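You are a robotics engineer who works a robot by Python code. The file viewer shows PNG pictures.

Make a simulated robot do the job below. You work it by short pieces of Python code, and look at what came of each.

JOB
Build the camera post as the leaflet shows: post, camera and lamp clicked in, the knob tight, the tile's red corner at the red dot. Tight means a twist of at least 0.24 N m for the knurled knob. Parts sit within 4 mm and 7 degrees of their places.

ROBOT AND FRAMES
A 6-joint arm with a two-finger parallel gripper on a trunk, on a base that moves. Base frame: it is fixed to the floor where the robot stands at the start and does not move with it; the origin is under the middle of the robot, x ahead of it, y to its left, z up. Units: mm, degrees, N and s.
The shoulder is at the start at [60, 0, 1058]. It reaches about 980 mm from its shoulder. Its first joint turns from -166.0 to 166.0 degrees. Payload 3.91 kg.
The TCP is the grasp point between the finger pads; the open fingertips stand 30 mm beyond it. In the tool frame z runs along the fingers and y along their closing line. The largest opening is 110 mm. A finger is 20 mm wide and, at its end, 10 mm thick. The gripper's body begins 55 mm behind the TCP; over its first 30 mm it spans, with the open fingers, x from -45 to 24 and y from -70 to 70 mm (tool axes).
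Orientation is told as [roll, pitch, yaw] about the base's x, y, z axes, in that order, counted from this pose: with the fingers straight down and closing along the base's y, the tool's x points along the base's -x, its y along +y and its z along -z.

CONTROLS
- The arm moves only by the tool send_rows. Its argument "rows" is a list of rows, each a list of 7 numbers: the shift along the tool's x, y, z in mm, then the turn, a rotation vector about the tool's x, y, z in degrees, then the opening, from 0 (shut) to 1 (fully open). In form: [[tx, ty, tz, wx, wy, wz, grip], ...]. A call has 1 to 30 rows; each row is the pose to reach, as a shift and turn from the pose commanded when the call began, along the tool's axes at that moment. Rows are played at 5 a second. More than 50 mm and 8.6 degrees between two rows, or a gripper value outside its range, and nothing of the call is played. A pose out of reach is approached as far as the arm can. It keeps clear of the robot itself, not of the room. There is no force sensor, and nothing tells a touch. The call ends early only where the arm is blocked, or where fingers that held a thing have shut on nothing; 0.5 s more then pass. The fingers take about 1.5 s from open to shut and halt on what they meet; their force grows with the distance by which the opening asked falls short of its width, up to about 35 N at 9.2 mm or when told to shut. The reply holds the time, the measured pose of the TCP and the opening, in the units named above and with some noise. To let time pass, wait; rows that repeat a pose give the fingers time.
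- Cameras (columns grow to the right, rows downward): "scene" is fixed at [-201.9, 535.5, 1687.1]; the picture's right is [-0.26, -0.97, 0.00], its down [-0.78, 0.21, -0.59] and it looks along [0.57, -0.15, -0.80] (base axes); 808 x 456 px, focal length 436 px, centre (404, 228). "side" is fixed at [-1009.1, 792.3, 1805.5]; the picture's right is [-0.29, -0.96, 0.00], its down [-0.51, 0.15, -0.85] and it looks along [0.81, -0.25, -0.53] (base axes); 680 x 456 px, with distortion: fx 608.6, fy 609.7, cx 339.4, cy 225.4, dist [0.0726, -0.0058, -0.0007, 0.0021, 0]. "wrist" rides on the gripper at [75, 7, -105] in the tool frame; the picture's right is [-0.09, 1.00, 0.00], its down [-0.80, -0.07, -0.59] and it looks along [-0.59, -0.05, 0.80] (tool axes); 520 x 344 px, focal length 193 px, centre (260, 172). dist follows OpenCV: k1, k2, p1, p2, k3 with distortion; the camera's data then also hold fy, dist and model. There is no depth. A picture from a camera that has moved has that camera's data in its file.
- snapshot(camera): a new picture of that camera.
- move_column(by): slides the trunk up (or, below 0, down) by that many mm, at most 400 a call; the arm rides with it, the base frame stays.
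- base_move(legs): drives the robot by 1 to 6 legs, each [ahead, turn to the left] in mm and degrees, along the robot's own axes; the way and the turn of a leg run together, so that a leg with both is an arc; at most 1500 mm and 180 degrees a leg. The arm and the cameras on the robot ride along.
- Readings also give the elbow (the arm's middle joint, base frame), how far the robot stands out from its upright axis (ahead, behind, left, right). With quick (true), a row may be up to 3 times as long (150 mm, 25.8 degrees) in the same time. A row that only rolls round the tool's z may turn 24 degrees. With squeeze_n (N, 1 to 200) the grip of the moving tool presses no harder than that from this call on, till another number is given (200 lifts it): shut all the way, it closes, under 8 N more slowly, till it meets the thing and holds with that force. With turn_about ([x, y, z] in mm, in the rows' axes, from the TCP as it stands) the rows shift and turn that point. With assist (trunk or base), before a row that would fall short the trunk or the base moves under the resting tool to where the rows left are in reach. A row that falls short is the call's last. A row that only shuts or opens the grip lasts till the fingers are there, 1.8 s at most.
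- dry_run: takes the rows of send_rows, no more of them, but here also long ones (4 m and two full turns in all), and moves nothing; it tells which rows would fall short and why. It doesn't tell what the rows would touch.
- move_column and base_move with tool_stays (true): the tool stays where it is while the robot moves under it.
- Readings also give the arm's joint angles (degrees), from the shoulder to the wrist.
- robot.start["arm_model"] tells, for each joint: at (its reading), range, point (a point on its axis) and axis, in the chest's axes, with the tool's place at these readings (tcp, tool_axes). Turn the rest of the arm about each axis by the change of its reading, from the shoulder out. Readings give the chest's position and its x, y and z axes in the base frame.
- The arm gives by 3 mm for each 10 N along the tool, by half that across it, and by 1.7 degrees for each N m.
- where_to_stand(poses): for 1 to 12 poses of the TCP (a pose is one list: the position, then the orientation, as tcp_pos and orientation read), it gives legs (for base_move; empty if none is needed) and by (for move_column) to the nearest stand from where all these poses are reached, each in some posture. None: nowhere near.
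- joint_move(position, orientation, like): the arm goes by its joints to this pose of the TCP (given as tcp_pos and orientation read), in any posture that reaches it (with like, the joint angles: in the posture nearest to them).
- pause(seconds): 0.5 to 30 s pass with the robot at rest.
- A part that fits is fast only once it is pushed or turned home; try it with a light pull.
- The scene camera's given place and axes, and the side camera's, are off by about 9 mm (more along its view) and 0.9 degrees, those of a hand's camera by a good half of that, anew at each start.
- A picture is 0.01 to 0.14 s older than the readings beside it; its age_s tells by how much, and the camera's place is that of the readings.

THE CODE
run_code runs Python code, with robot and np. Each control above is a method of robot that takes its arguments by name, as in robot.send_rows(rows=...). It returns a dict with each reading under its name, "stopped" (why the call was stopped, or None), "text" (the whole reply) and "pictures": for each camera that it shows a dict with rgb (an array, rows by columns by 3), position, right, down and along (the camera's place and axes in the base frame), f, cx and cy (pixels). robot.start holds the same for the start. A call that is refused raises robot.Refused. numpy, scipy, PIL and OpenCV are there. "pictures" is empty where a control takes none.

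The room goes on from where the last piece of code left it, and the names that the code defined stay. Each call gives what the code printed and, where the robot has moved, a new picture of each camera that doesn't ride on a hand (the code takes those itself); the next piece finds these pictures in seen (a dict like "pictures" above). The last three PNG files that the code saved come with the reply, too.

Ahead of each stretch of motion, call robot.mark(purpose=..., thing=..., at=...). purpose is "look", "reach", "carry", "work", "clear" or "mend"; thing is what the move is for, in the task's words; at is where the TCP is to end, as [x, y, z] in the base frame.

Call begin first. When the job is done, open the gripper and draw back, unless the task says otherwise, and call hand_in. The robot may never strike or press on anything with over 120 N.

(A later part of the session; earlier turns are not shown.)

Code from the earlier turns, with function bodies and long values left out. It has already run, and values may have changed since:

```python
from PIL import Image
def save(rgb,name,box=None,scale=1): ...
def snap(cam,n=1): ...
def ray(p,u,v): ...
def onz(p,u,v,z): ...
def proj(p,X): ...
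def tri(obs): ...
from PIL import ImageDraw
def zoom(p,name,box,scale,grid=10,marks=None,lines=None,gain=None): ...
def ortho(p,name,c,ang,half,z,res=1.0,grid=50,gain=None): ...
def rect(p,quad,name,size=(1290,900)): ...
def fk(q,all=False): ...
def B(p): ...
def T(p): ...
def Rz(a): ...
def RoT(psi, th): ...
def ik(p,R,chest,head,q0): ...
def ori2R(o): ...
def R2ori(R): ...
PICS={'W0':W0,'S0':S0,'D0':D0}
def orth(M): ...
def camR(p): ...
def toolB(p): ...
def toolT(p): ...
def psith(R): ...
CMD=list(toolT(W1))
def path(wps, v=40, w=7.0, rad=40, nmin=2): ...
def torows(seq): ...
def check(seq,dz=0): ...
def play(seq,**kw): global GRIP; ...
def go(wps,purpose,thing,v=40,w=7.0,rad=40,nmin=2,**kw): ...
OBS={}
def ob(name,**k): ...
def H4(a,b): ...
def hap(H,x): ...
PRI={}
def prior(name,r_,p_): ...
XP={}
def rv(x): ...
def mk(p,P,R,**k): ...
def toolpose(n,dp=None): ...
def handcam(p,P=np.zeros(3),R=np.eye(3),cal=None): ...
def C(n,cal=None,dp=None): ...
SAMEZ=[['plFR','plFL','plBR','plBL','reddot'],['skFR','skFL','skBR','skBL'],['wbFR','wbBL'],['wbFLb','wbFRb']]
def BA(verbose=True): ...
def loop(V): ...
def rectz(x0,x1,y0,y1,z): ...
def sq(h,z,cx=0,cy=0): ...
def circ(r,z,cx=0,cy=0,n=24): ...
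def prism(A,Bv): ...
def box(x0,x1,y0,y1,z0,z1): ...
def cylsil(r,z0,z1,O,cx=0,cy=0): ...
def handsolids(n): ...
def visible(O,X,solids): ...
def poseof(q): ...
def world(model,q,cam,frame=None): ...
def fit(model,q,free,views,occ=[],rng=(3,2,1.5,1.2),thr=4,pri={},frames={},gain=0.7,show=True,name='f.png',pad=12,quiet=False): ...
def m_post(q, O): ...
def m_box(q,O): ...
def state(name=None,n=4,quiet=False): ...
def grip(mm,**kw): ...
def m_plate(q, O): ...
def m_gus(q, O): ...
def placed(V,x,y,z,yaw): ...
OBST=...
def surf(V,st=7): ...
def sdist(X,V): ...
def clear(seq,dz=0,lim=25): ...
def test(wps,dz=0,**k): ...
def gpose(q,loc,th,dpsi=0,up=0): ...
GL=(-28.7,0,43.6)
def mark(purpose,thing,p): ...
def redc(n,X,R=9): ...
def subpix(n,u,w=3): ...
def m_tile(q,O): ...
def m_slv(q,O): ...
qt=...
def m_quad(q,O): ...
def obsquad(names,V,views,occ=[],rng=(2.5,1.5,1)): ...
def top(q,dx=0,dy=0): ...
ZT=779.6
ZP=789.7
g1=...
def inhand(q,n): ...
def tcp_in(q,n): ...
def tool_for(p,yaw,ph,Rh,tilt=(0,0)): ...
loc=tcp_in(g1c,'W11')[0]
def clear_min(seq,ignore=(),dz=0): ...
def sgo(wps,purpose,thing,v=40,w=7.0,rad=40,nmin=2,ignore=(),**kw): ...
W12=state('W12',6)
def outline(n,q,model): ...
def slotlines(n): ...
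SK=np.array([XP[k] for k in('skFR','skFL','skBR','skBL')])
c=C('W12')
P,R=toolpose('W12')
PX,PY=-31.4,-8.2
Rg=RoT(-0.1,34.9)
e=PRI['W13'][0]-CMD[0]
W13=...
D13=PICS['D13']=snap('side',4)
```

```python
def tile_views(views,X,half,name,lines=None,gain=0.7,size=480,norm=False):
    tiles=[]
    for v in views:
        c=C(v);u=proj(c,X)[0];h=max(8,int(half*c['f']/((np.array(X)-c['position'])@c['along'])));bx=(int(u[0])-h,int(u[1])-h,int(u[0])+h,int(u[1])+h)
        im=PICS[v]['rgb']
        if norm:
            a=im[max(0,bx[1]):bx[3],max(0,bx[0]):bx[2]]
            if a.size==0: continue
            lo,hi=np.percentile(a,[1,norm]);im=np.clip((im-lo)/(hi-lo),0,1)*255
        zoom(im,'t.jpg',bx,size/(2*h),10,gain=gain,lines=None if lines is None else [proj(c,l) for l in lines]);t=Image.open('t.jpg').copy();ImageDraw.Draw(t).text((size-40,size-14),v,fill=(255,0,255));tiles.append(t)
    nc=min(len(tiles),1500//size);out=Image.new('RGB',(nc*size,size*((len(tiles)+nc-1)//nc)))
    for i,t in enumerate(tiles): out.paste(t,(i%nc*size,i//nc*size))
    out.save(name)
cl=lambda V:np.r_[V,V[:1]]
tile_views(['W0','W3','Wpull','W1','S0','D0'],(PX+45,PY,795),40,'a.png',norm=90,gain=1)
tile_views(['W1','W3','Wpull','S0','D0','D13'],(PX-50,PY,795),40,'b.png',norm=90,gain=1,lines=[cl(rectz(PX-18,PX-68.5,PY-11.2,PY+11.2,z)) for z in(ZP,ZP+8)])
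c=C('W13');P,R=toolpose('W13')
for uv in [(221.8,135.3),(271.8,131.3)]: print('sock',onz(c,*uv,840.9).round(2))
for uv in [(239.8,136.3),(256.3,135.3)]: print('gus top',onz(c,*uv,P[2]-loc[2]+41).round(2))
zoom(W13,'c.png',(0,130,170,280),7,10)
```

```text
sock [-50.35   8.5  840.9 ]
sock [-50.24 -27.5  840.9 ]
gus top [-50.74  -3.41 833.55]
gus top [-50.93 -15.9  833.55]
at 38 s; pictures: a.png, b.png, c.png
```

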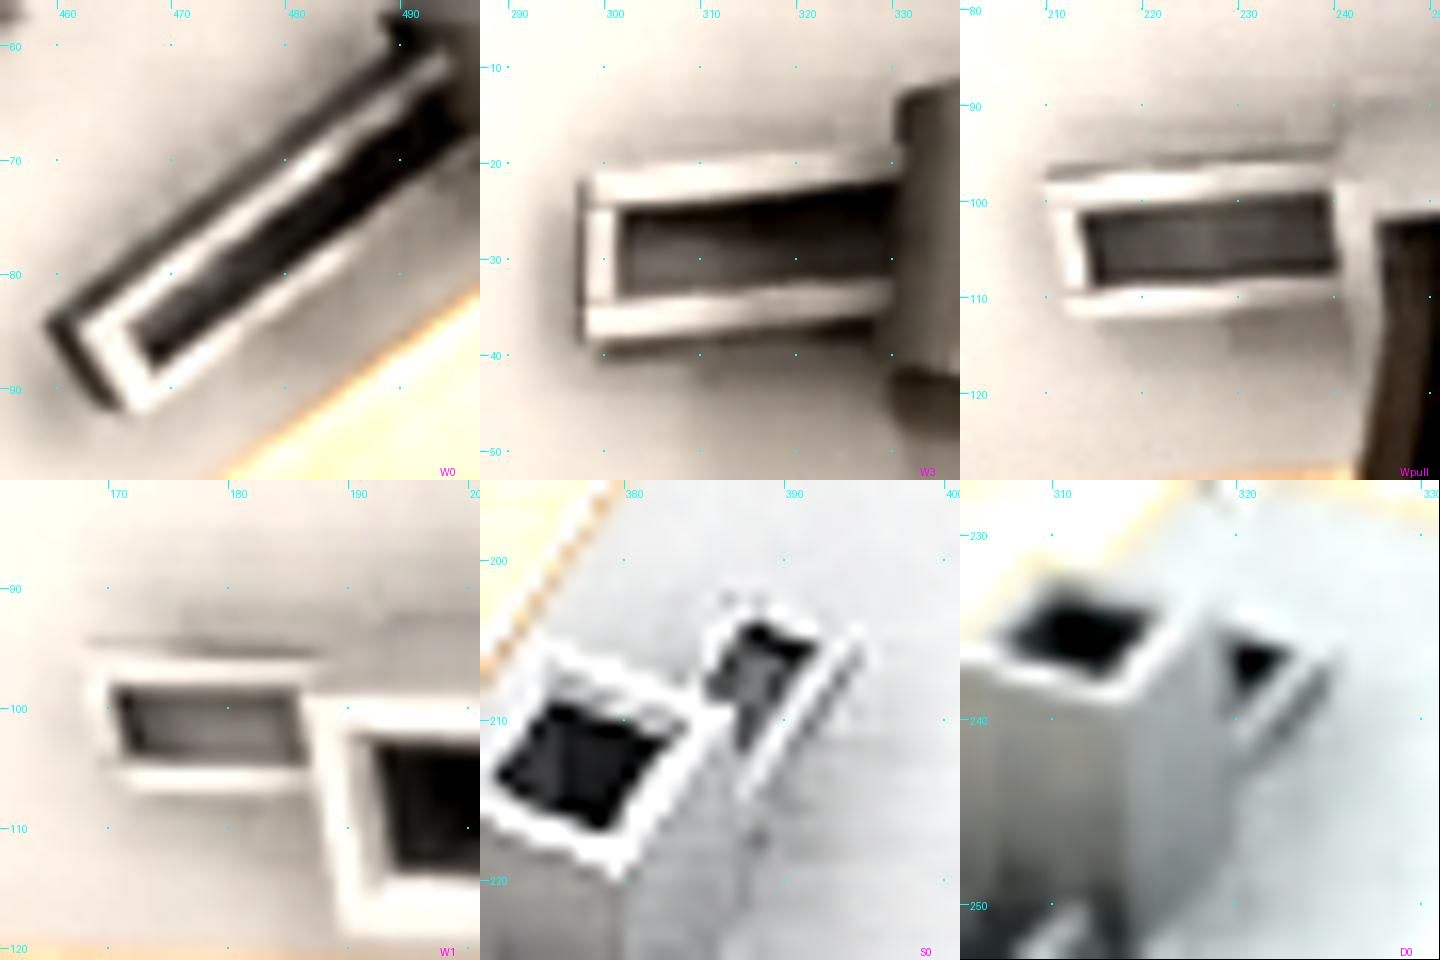

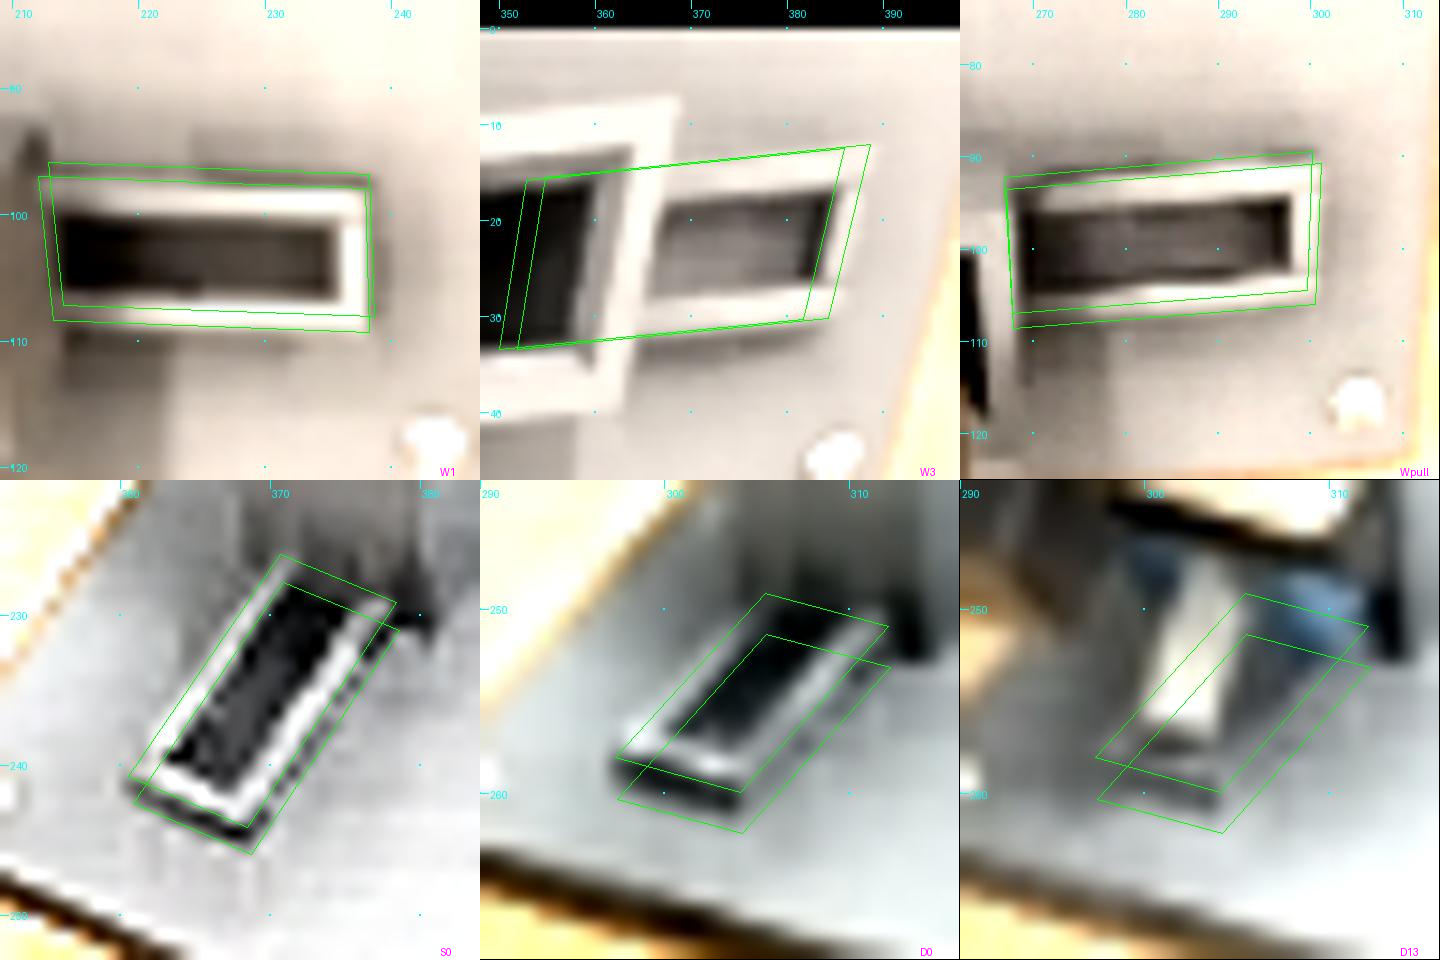

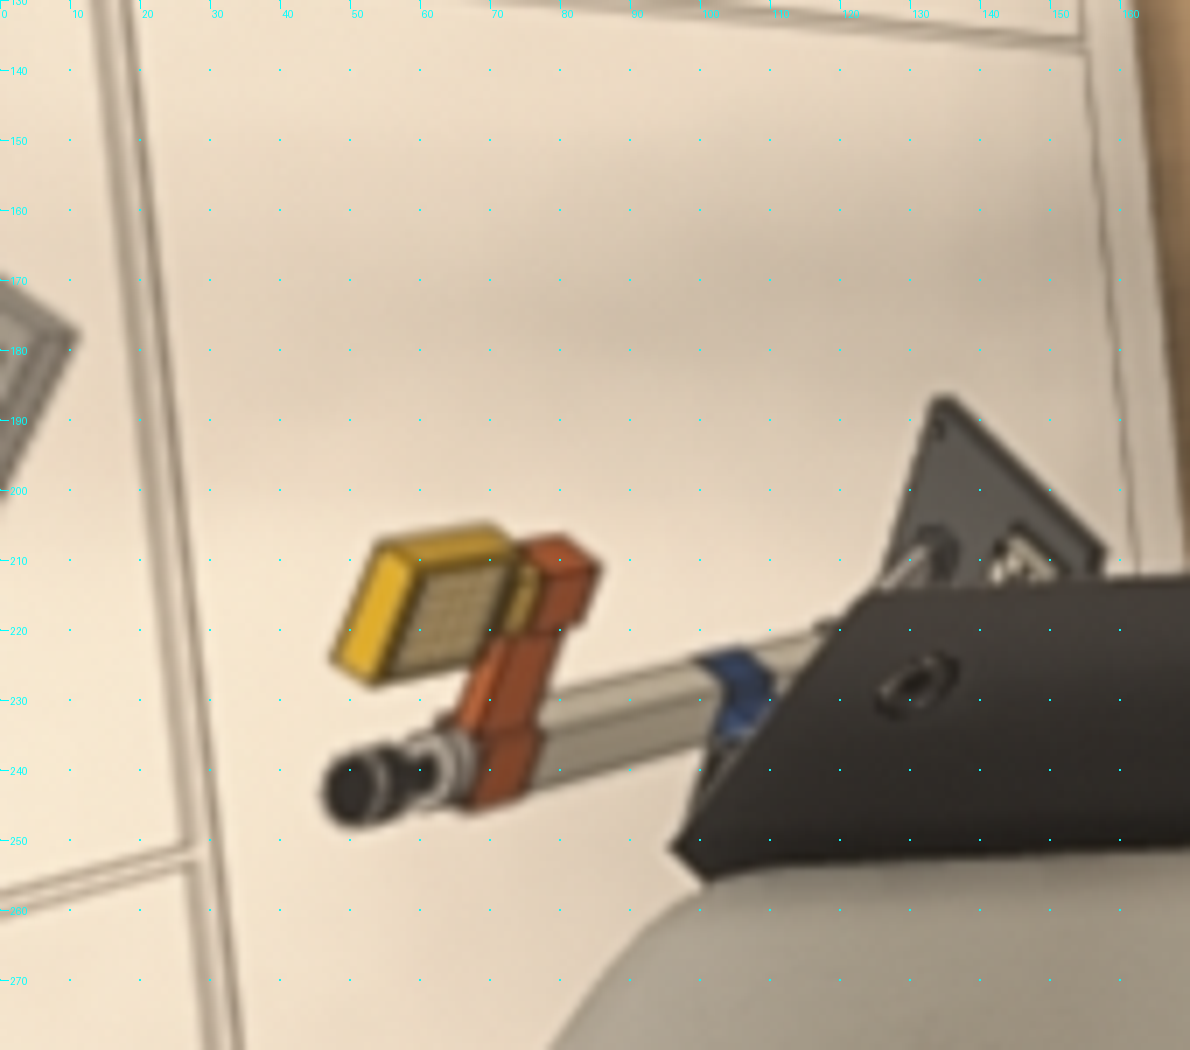

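```python
g2=fit(m_gus,dict(g1,x=453.8,y=-184,yaw=-56.4,t=12,L=45,H=41),['x','y','yaw'],['W0','S0','D0'],show=False)
OBST['g2']=placed(box(-45,0,-6,6,0,43)[1],g2['x'],g2['y'],ZT,g2['yaw'])
OBST['short']=placed(box(-15,15,-15,15,0,40)[1],308.8,-70.8,ZT,5.5);OBST['long']=placed(box(-15,15,-15,15,0,80)[1],364.7,20.3,ZT,30.3);OBST['tile']=placed(box(-25,25,-25,25,0,15)[1],440,-67.7,ZT,-32)
mark('clear','gusset',(-95,-15,880));r=grip(32);HELD=None
W14=state('W14',4)
OBST['gL']=placed(m_gus(g2,None)[1][0],PX-18.5,PY,791,0)
wp=[((-92,-9,885),RoT(0,35),34),((-70,-135,965),RoT(0,35)),((130,-145,965),RoT(-15,35)),gpose(g2,(GL[0]-14,0,GL[2]),35,up=50)+(36,)]
r=sgo(wp,'reach','gusset')
W15=state('W15',6)
zoom(W14,'b.png',(190,70,320,215),7,10,gain=0.7)
g2=fit(m_gus,g2,['x','y','yaw'],['W15'],name='a.png',rng=(5,3,2,1.2))
zoom(W15,'w.png',(0,0,520,230),2.8,20)
```

```text
x=453.12(0.44) y=-185.40(0.29) yaw=-57.81(0.98) | n 128 med px 0.2
W14 t 38.5 tcp [-80.3  -9.9 831.4] [-0.14 34.83  0.27] err [-1.5 -1.5 -0.4] [-0.27  0.07 -0.04] (rd [-1.2 -0.6 -0.7] ) open 31.7 q [-6.9, 41.3, 0.0, 118.6, -53.3, 43.7, -29.3] chest [81.6, 98.1, 1057.9]
clearances: ['cam-post 20@0%', 'finger-plate 20@0%', 'finger-socket 6@2%', 'finger-slots 10@0%', 'finger-post 14@2%', 'finger-g2 20@98%', 'finger-gL 9@6%']
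rows 20 end q [ 56.  50.   0.  87. -42.  57. -53.] margin [108.  68.  99.   7. 107.  58. 119.] min|q6| 43.0 err 0.0
W15 t 43.0 tcp [ 429.5 -151.   871.3] [-57.82  34.76  -0.09] err [-0.8 -1.7 -1.9] [ 0.25  0.05 -0.  ] (rd [-1.1 -1.  -2.4] ) open 34.6 q [55.7, 49.7, 0.0, 87.9, -42.2, 56.8, -52.6] chest [81.5, 98.1, 1058.0]
x=451.38(0.14) y=-185.65(0.12) yaw=-60.12(0.33) | n 100 med px 0.2
at 43 s; pictures: scene, side, b.png, a.png, w.png
```

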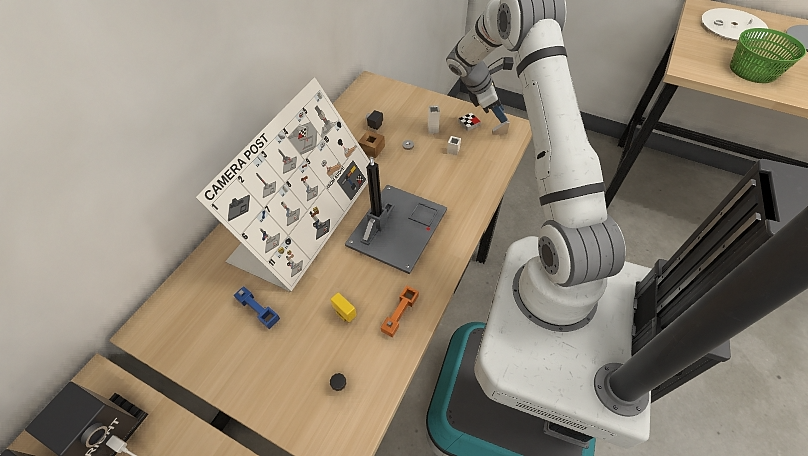

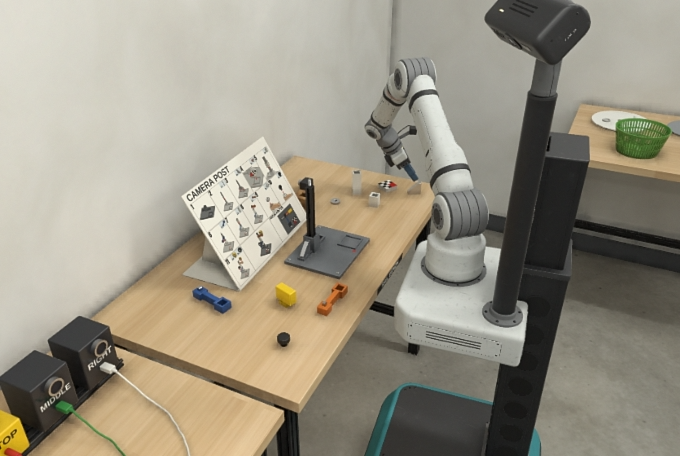

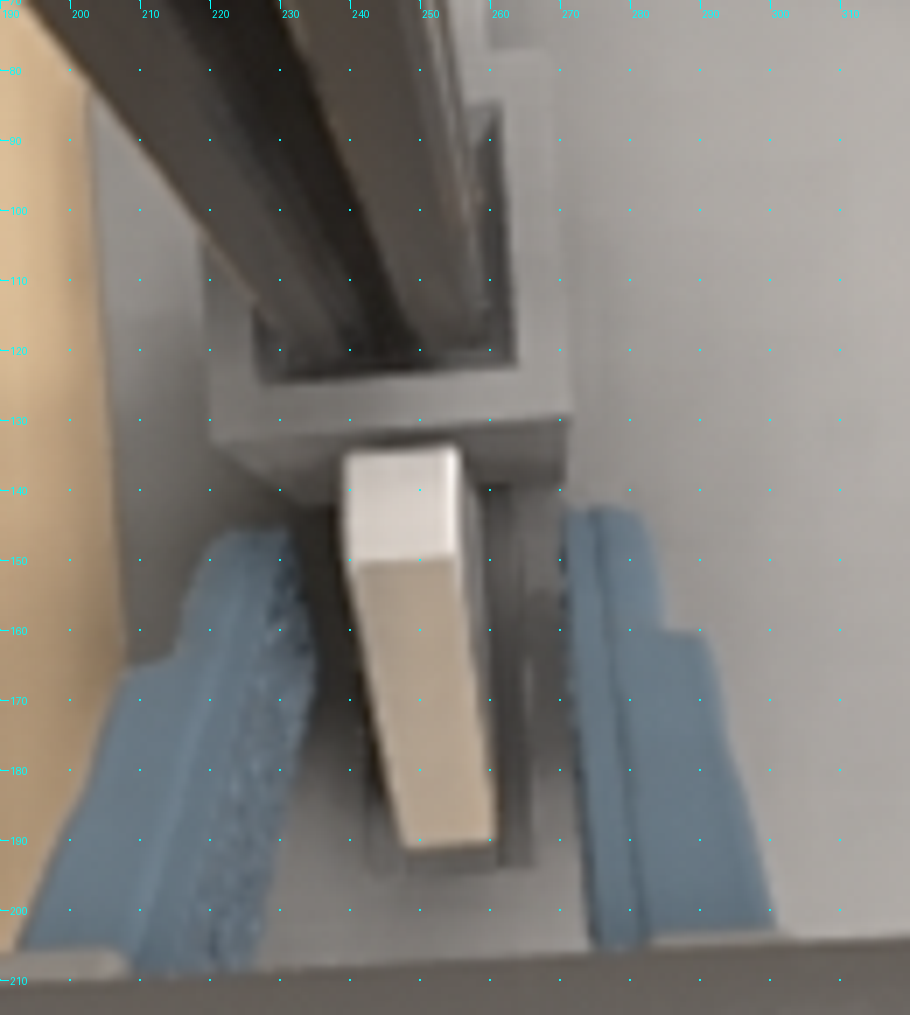

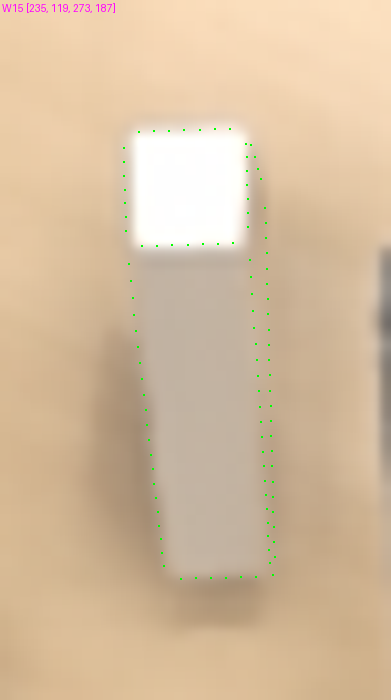

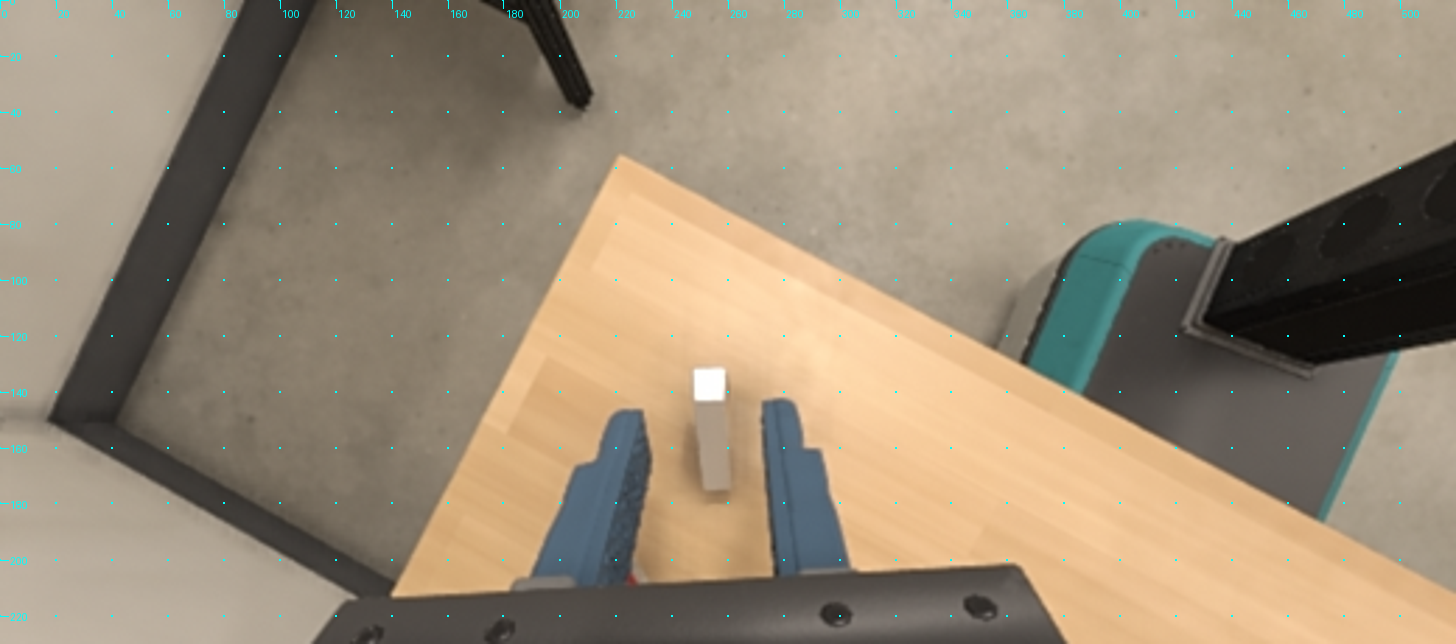

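```python
S15=PICS['S15']=snap('scene',5);D15=PICS['D15']=snap('side',5)
gl=fit(m_gus,dict(g2,x=PX-18.5,y=PY,z=791.5,yaw=0),['x','y','z'],['S15','D15','W14'],occ=[OBST['slots']],name='c.png',rng=(1.5,1))
OFF=np.array([-0.8,-1.0,-0.6])   # steady offset of reading from command
p_,R_=gpose(g2,GL,35)
r=sgo([(p_-OFF,R_)],'reach','gusset',v=14)
W16=state('W16',4)
g2b=fit(m_gus,g2,['x','y','yaw'],['W16'],name='a.png');l_=tcp_in(g2b,'W16');print(l_)
assert np.abs(l_[0]-GL).max()<2.5
r=grip(0);W17=state('W17',4)
g2c=fit(m_gus,dict(g2b,t=11),['x','y','yaw'],['W17'],name='b.png');print(tcp_in(g2c,'W17'))
del OBST['g2'];ph,Rh=inhand(g2c,'W17');HELD=surf(box(-45,0,-6,6,0,42)[1])@Rh.T+ph
loc=tcp_in(g2c,'W17')[0]
pt=np.array([PX+18.6-loc[0]+4,PY,ZP+loc[2]+18])-OFF
wp=[(CMD[0]+[0,0,70],CMD[1]),((200,-110,925),RoT(-160,35)),(pt+[14,-5,25],RoT(-180,35)),(pt,RoT(-180,35))]
test(wp,v=36)
```

```text
x=-51.17(0.09) y=-9.05(0.06) z=793.77(0.43) | n 183 med px 0.16
clearances: ['finger-table 15@92%', 'finger-g2 11@94%']
rows 6 end q [ 57.  55.   0.  86. -44.  55. -49.] margin [107.  63.  99.  60. 120.  58. 120.] min|q6| 55.0 err 0.0
W16 t 44.6 tcp [ 437.6 -159.6  823.4] [-60.    34.85  -0.07] err [-0.3  0.2 -0.4] [0.16 0.02 0.12] (rd [-0.3  0.6 -0.5] ) open 34.6 q [56.9, 55.1, 0.0, 86.0, -43.5, 54.7, -49.1] chest [81.7, 98.0, 1058.0]
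x=452.06(0.11) y=-184.66(0.08) yaw=-59.44(0.24) | n 127 med px 0.22
(array([-28.94,   0.33,  43.78]), array([-0.56, 34.85, -0.07]))
W17 t 45.4 tcp [ 437.6 -159.5  823.7] [-60.    34.86  -0.07] err [-0.3  0.2 -0.1] [0.16 0.01 0.12] (rd [-0.3  0.7 -0.1] ) open 11.0 q [56.9, 55.1, 0.0, 86.0, -43.5, 54.7, -49.1] chest [81.6, 98.0, 1058.0]
x=452.42(0.08) y=-184.23(0.09) yaw=-60.98(0.26) | n 65 med px 0.18
(array([-28.8 ,  -1.  ,  44.13]), array([ 0.98, 34.86, -0.07]))
rows 25 end q [ 34.  42.   0. 111.  40.  53.  31.] margin [107.  64.  99.  36. 121.  34. 120.] min|q6| 53.0 err 0.0
clearances: ['cam-post 23@98%', 'finger-table 22@0%', 'finger-socket 9@98%', 'finger-slots 23@98%', 'finger-post 17@98%', 'held-table 8@1%', 'held-plate 19@99%', 'held-socket 5@100%', 'held-slots 9@99%', 'held-post 13@100%']
at 45 s; pictures: scene, side, c.png, a.png, b.png
```

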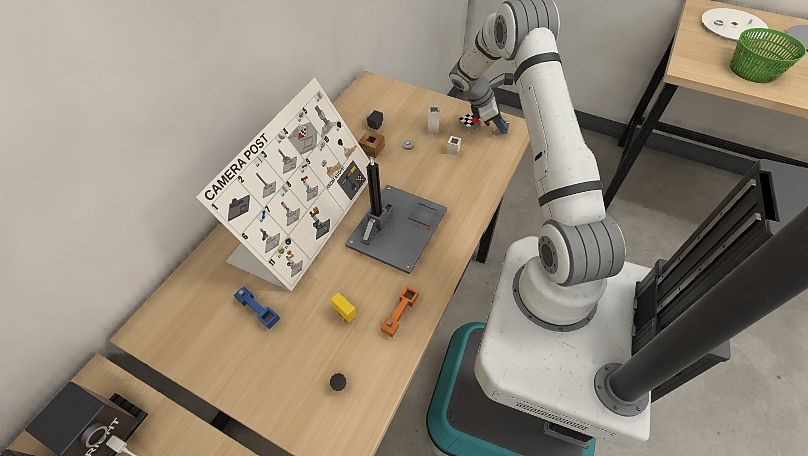

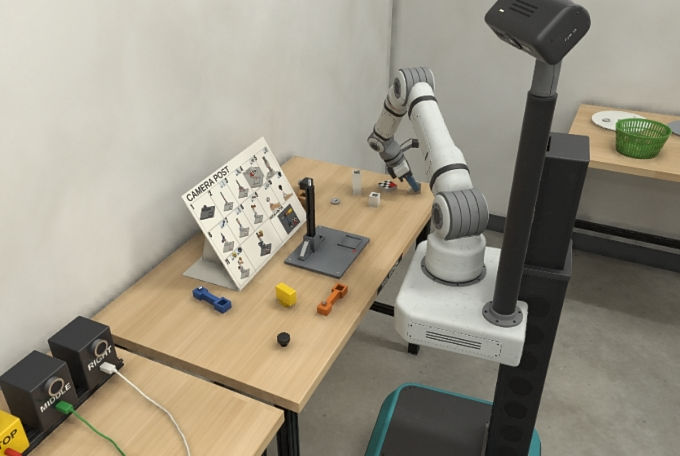

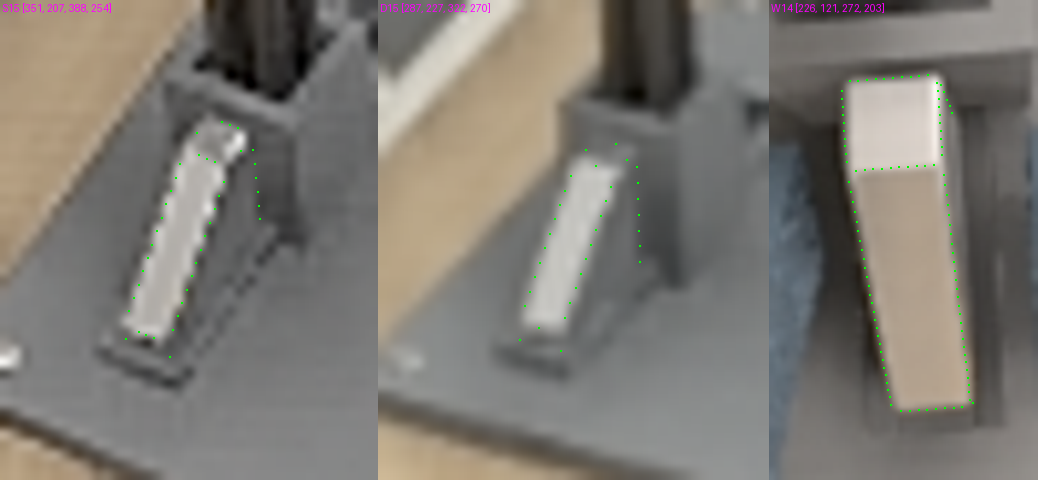

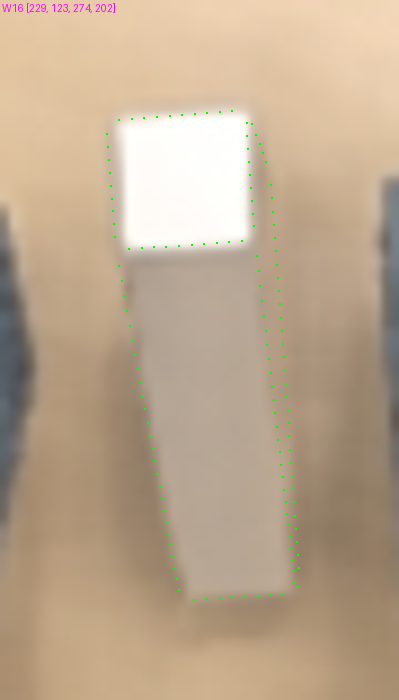

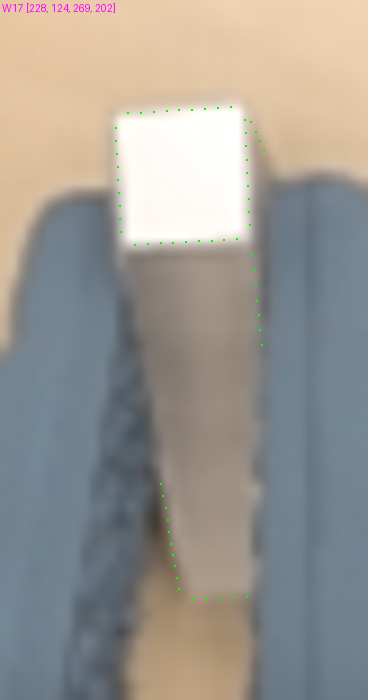

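```python
r=sgo(wp,'carry','gusset',v=36,w=8)
W18=state('W18',6)
zoom(W18,'a.png',(190,70,320,215),7,10,gain=0.7,lines=slotlines('W18'))
zoom(W18,'b.png',(190,70,320,215),7,10,gain=0.7)
zoom(W18,'w.png',(0,0,520,230),2.8,20)
```

```text
clearances: ['cam-post 23@98%', 'finger-table 22@0%', 'finger-socket 9@98%', 'finger-slots 23@98%', 'finger-post 17@98%', 'held-table 8@1%', 'held-plate 19@99%', 'held-socket 5@100%', 'held-slots 9@99%', 'held-post 13@100%']
rows 23 end q [ 34.  42.   0. 111.  40.  53.  31.] margin [107.  64.  99.  36. 121.  34. 120.] min|q6| 53.0 err 0.0
W18 t 50.5 tcp [ 19.6  -7.7 854.8] [-179.84   35.11    0.2 ] err [-1.2 -0.5  2.3] [0.2  0.11 0.16] (rd [-0.7 -0.4  1.4] ) open 11.0 q [33.9, 41.6, 0.0, 110.9, 40.0, 52.7, 30.8] chest [81.5, 98.0, 1058.0]
at 51 s; pictures: scene, side, a.png, b.png, w.png
```

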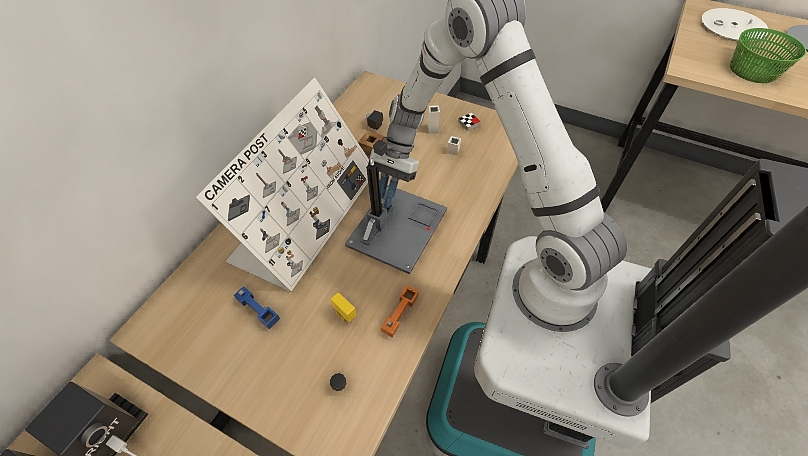

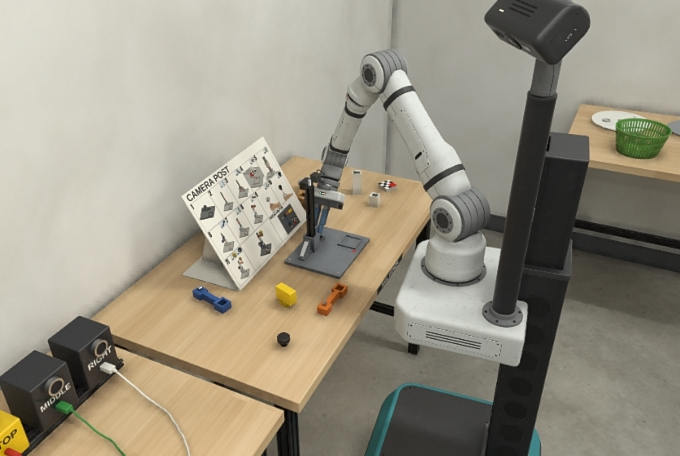

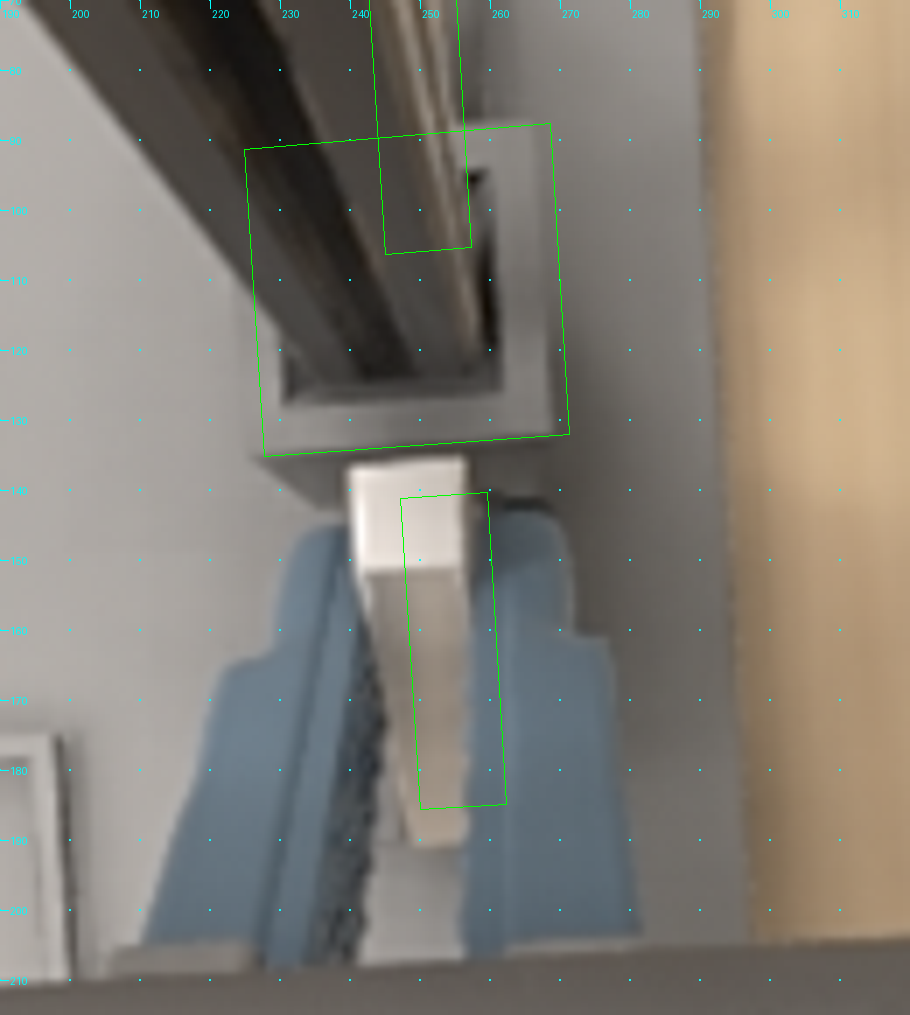

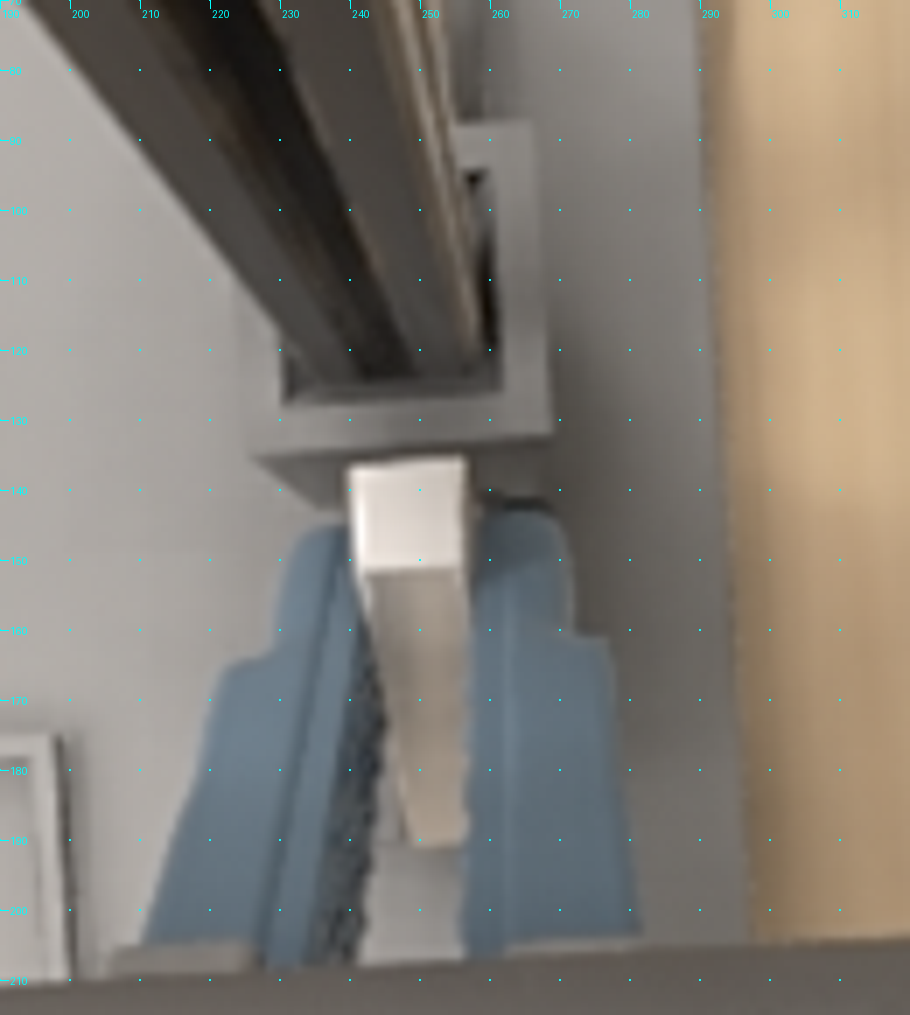

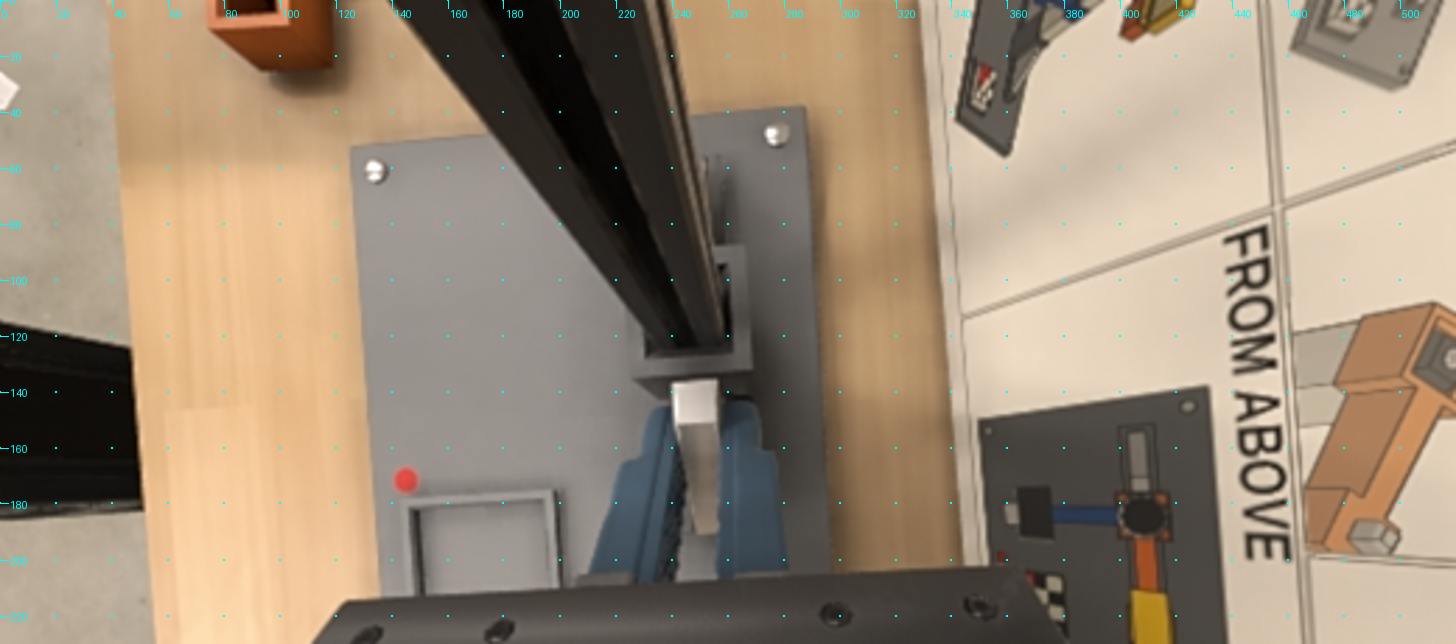

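```python
ob('skFR',W18=(225.0,135.3));ob('skBR',W18=(269,132.3));ob('skBL',W18=(266.1,86.8));ob('reddot',W18=redc('W18',XP['reddot']))
ob('plFL',W18=(125.2,52.4));ob('plBL',W18=(287.7,37.8));ob('faFL',W18=(349.2,150.2));ob('faBL',W18=(432,137.6))
BA(False)
SK=np.array([XP[k] for k in('skFR','skFL','skBR','skBL')]);print(SK.round(2),SK.mean(0),[XP[k].round(1) for k in('plFL','plFR','plBR','plBL','wbFLb','reddot')])
c=C('W18');P,R=toolpose('W18');print('tcp',P,psith(R),'cmd',CMD[0])
for uv in [(225.0,135.3),(269,132.3)]: print('sock',onz(c,*uv,SK[:,2].mean()).round(2))
for uv in [(239.8,136.3),(256.6,135.1)]: print('gus top',onz(c,*uv,P[2]-loc[2]+42).round(2))
```

```text
{'m': array([ 10.12,   7.69, -10.26,   0.15,   0.45,  -0.44]), 'S': array([-1.01,  4.7 , -2.84,  0.07,  0.64, -0.29]), 'D': array([ 0.92, -3.36, 11.45,  0.14,  0.14,  0.18]), 'f': array([-0.26, -0.07,  0.06]), 'fing': array([ 9.32, 29.27])} sd mount [0.54 0.43 0.73 0.06 0.08 0.06]
D0 rms 0.23 8 []
S0 rms 0.26 13 []
W0 rms 0.25 10 [ 0.14  0.2   0.39  0.07 -0.02  0.01]
W1 rms 0.26 18 [ 0.    0.38 -0.01  0.01  0.02 -0.  ]
W12 rms 0.15 7 [-0.25  0.28  0.16  0.02  0.01 -0.05]
W18 rms 0.17 8 [-0.11  1.07 -0.34  0.03  0.02  0.05]
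W2 rms 0.24 11 [ 0.72 -0.57 -0.4  -0.02 -0.01 -0.06]
W3 rms 0.22 24 [-0.21  0.11  0.35 -0.01  0.05 -0.02]
W4 rms 0.18 9 [ 0.06 -0.37 -0.37  0.01 -0.04 -0.  ]
W5 rms 0.15 3 [-0.17 -0.08 -0.21 -0.    0.    0.01]
W6 rms 0.18 15 [-0.33 -0.2  -0.04  0.01  0.03  0.01]
W7 rms 0.15 9 [ 0.48 -0.55 -0.36 -0.02 -0.02 -0.  ]
W8 rms 0.09 5 [-0.22  0.22  0.34  0.01  0.    0.01]
W9 rms 0.15 11 [ 0.07  0.01  0.26 -0.01 -0.05  0.01]
Wpull rms 0.1 3 [-0.02 -0.29  0.18 -0.02 -0.02  0.02]
[[-13.45 -26.89 841.34]
 [-49.69 -26.77 841.37]
 [-13.35   9.18 841.37]
 [-49.7    9.13 841.4 ]] [-31.54847073  -8.83750361 841.36758826] [array([-121.3, -142.9,  790.4]), array([  97.8, -143.9,  790.4]), array([ 98.1,  35.1, 790.4]), array([-121.3,   35.5,  790.4]), array([180.7, 118. , 779.7]), array([  11.3, -129.2,  790.6])]
tcp [ 19.50510391  -6.65797955 854.42457292] [-179.79   35.12    0.22] cmd [ 20.8   -7.2  852.43]
sock [-13.3  -26.84 841.37]
sock [-13.25   9.19 841.37]
gus top [ -9.72 -13.21 852.29]
gus top [ -9.75  -0.42 852.29]
at 51 s; pictures: none, as the robot has not moved
```

```python
PX,PY=-31.5,-8.6;ZP=790.4
Rg=RoT(-180.2,34.8)
mark('carry','gusset',(17,-9.3,836))
r=go([((17.0,-9.3,848),Rg),((17.0,-9.3,839),Rg)],None,None,v=4,rad=2)
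W19=state('W19',2);e=PRI['W19'][0]-CMD[0]
zoom(W19,'a.png',(190,70,320,215),7,10,gain=0.7)
if e[2]<2:
    r=go([((17.0,-9.3,834),Rg)],None,None,v=4)
    W20=state('W20',4)
    zoom(W20,'b.png',(190,70,320,215),7,10,gain=0.7)
```

```text
rows 6 end q [ 34.  43.   0. 111.  41.  51.  30.] margin [130.  75.  99.  36. 123.  62. 141.] min|q6| 51.0 err 0.0
W19 t 52.2 tcp [ 16.2  -9.3 837.7] [179.76  35.     0.17] err [-0.8 -0.  -1.3] [ 0.17  0.2  -0.04] (rd [-0.6  0.4 -1.5] ) open 11.0 q [33.8, 43.2, 0.0, 111.5, 41.5, 50.9, 29.2] chest [81.7, 98.2, 1057.9]
rows 3 end q [ 34.  44.   0. 111.  41.  51.  29.] margin [130.  74.  99.  36. 123.  64. 142.] min|q6| 51.0 err 0.0
W20 t 53.0 tcp [ 16.5  -9.9 836.1] [179.75  35.06   0.27] err [-0.5 -0.6  2.1] [ 0.27  0.26 -0.05] (rd [-0.7 -0.6  1.3] ) open 11.0 q [33.8, 43.5, 0.0, 111.5, 41.7, 50.6, 28.9] chest [81.4, 98.0, 1058.1]
at 53 s; pictures: scene, side, a.png, b.png
```

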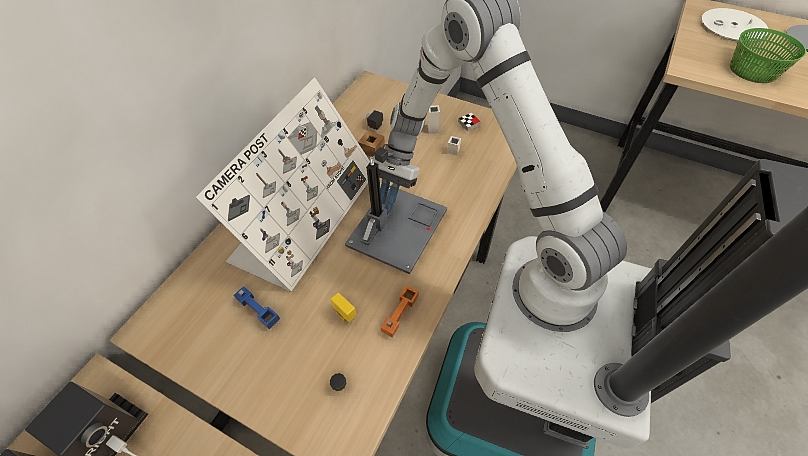

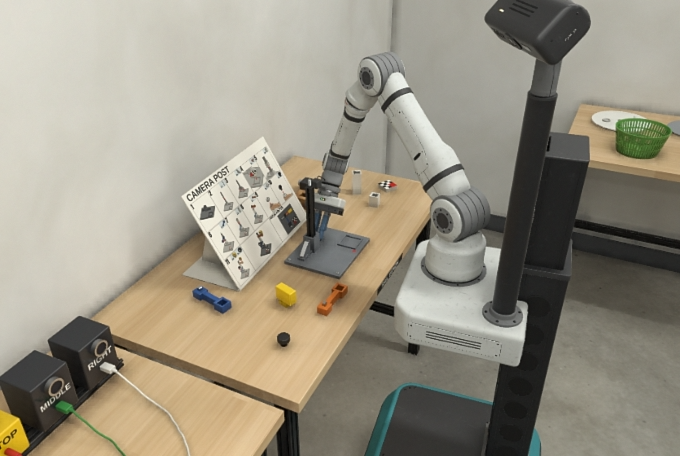

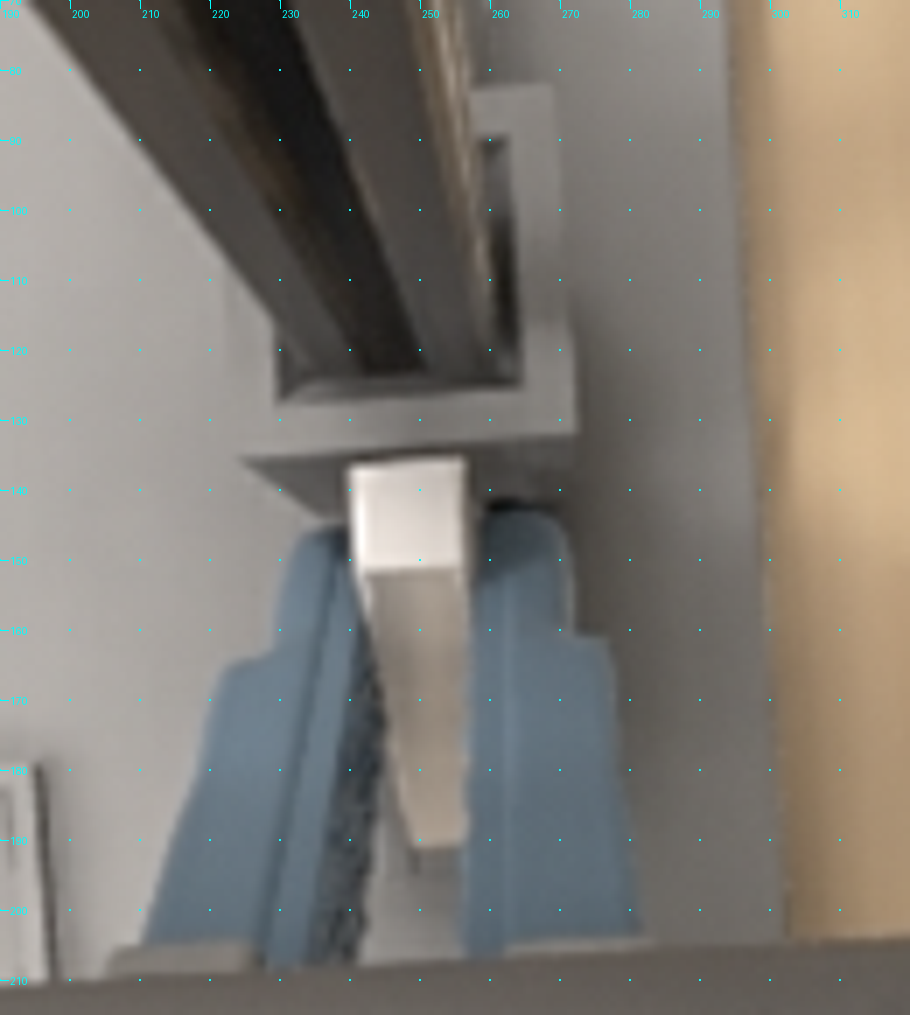

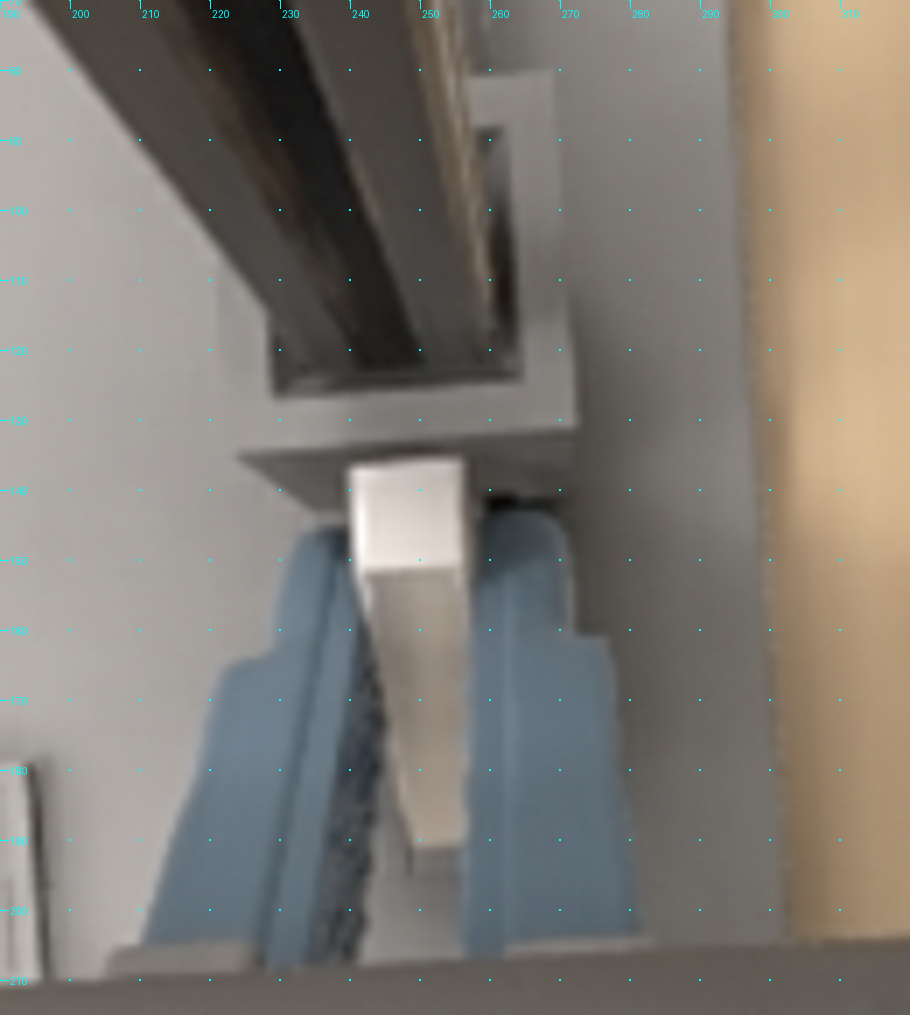

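```python
mark('clear','gusset',(35,-10,885));r=grip(32);HELD=None
W21=state('W21',3)
OBST['gR']=placed(m_gus(g2,None)[1][0],PX+18.5,PY,792,180)
ZT=779.0
wp=[((36,-12,885),RoT(-180,33),36),((190,-110,915),RoT(-130,15),60),((440.3,-67.8,852),RoT(-31.8,0),76)]
r=sgo(wp,'reach','tile',w=8)
W22=state('W22',6)
zoom(W21,'b.png',(190,70,320,215),7,10,gain=0.7)
qt=fit(m_tile,dict(qt,x=440,y=-68,z=ZT,H=15.5,h=25),['x','y','yaw','h','g'],['W22'],name='a.png',rng=(4,3,2,1.2));print(tcp_in(qt,'W22'))
zoom(W22,'w.png',(0,0,520,230),2.8,20)
```

```text
W21 t 53.8 tcp [ 16.9 -10.7 834.3] [179.68  34.75  -0.05] err [-0.1 -1.4  0.3] [-0.05 -0.05 -0.12] (rd [ 0.9 -1.3  0.1] ) open 31.6 q [33.7, 43.6, 0.0, 111.4, 41.3, 50.5, 29.4] chest [81.7, 98.1, 1057.9]
clearances: ['cam-post 21@0%', 'finger-plate 22@2%', 'finger-socket 8@1%', 'finger-slots 12@1%', 'finger-post 16@1%', 'finger-short 18@82%', 'finger-gR 9@5%']
rows 22 end q [  61.   54.    0.   76.   -0.   50. -112.] margin [103.  64.  99.  36. 124.  58.  60.] min|q6| 49.0 err 0.0
W22 t 58.7 tcp [440.5 -66.8 851.7] [-31.62   0.01  -0.09] err [ 0.2  1.  -0.3] [ 0.07 -0.06  0.18] (rd [-0.4  1.1 -0.9] ) open 74.8 q [60.9, 54.0, 0.0, 75.6, 0.0, 50.3, -112.5] chest [81.7, 98.2, 1058.0]
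x=438.31(0.05) y=-67.70(0.06) yaw=-31.41(0.15) h=24.65(0.04) g=12.58(0.08) | n 328 med px 0.27
(array([ 1.36,  1.93, 72.69]), array([-0.21,  0.01, -0.09]))
at 59 s; pictures: scene, side, b.png, a.png, w.png
```

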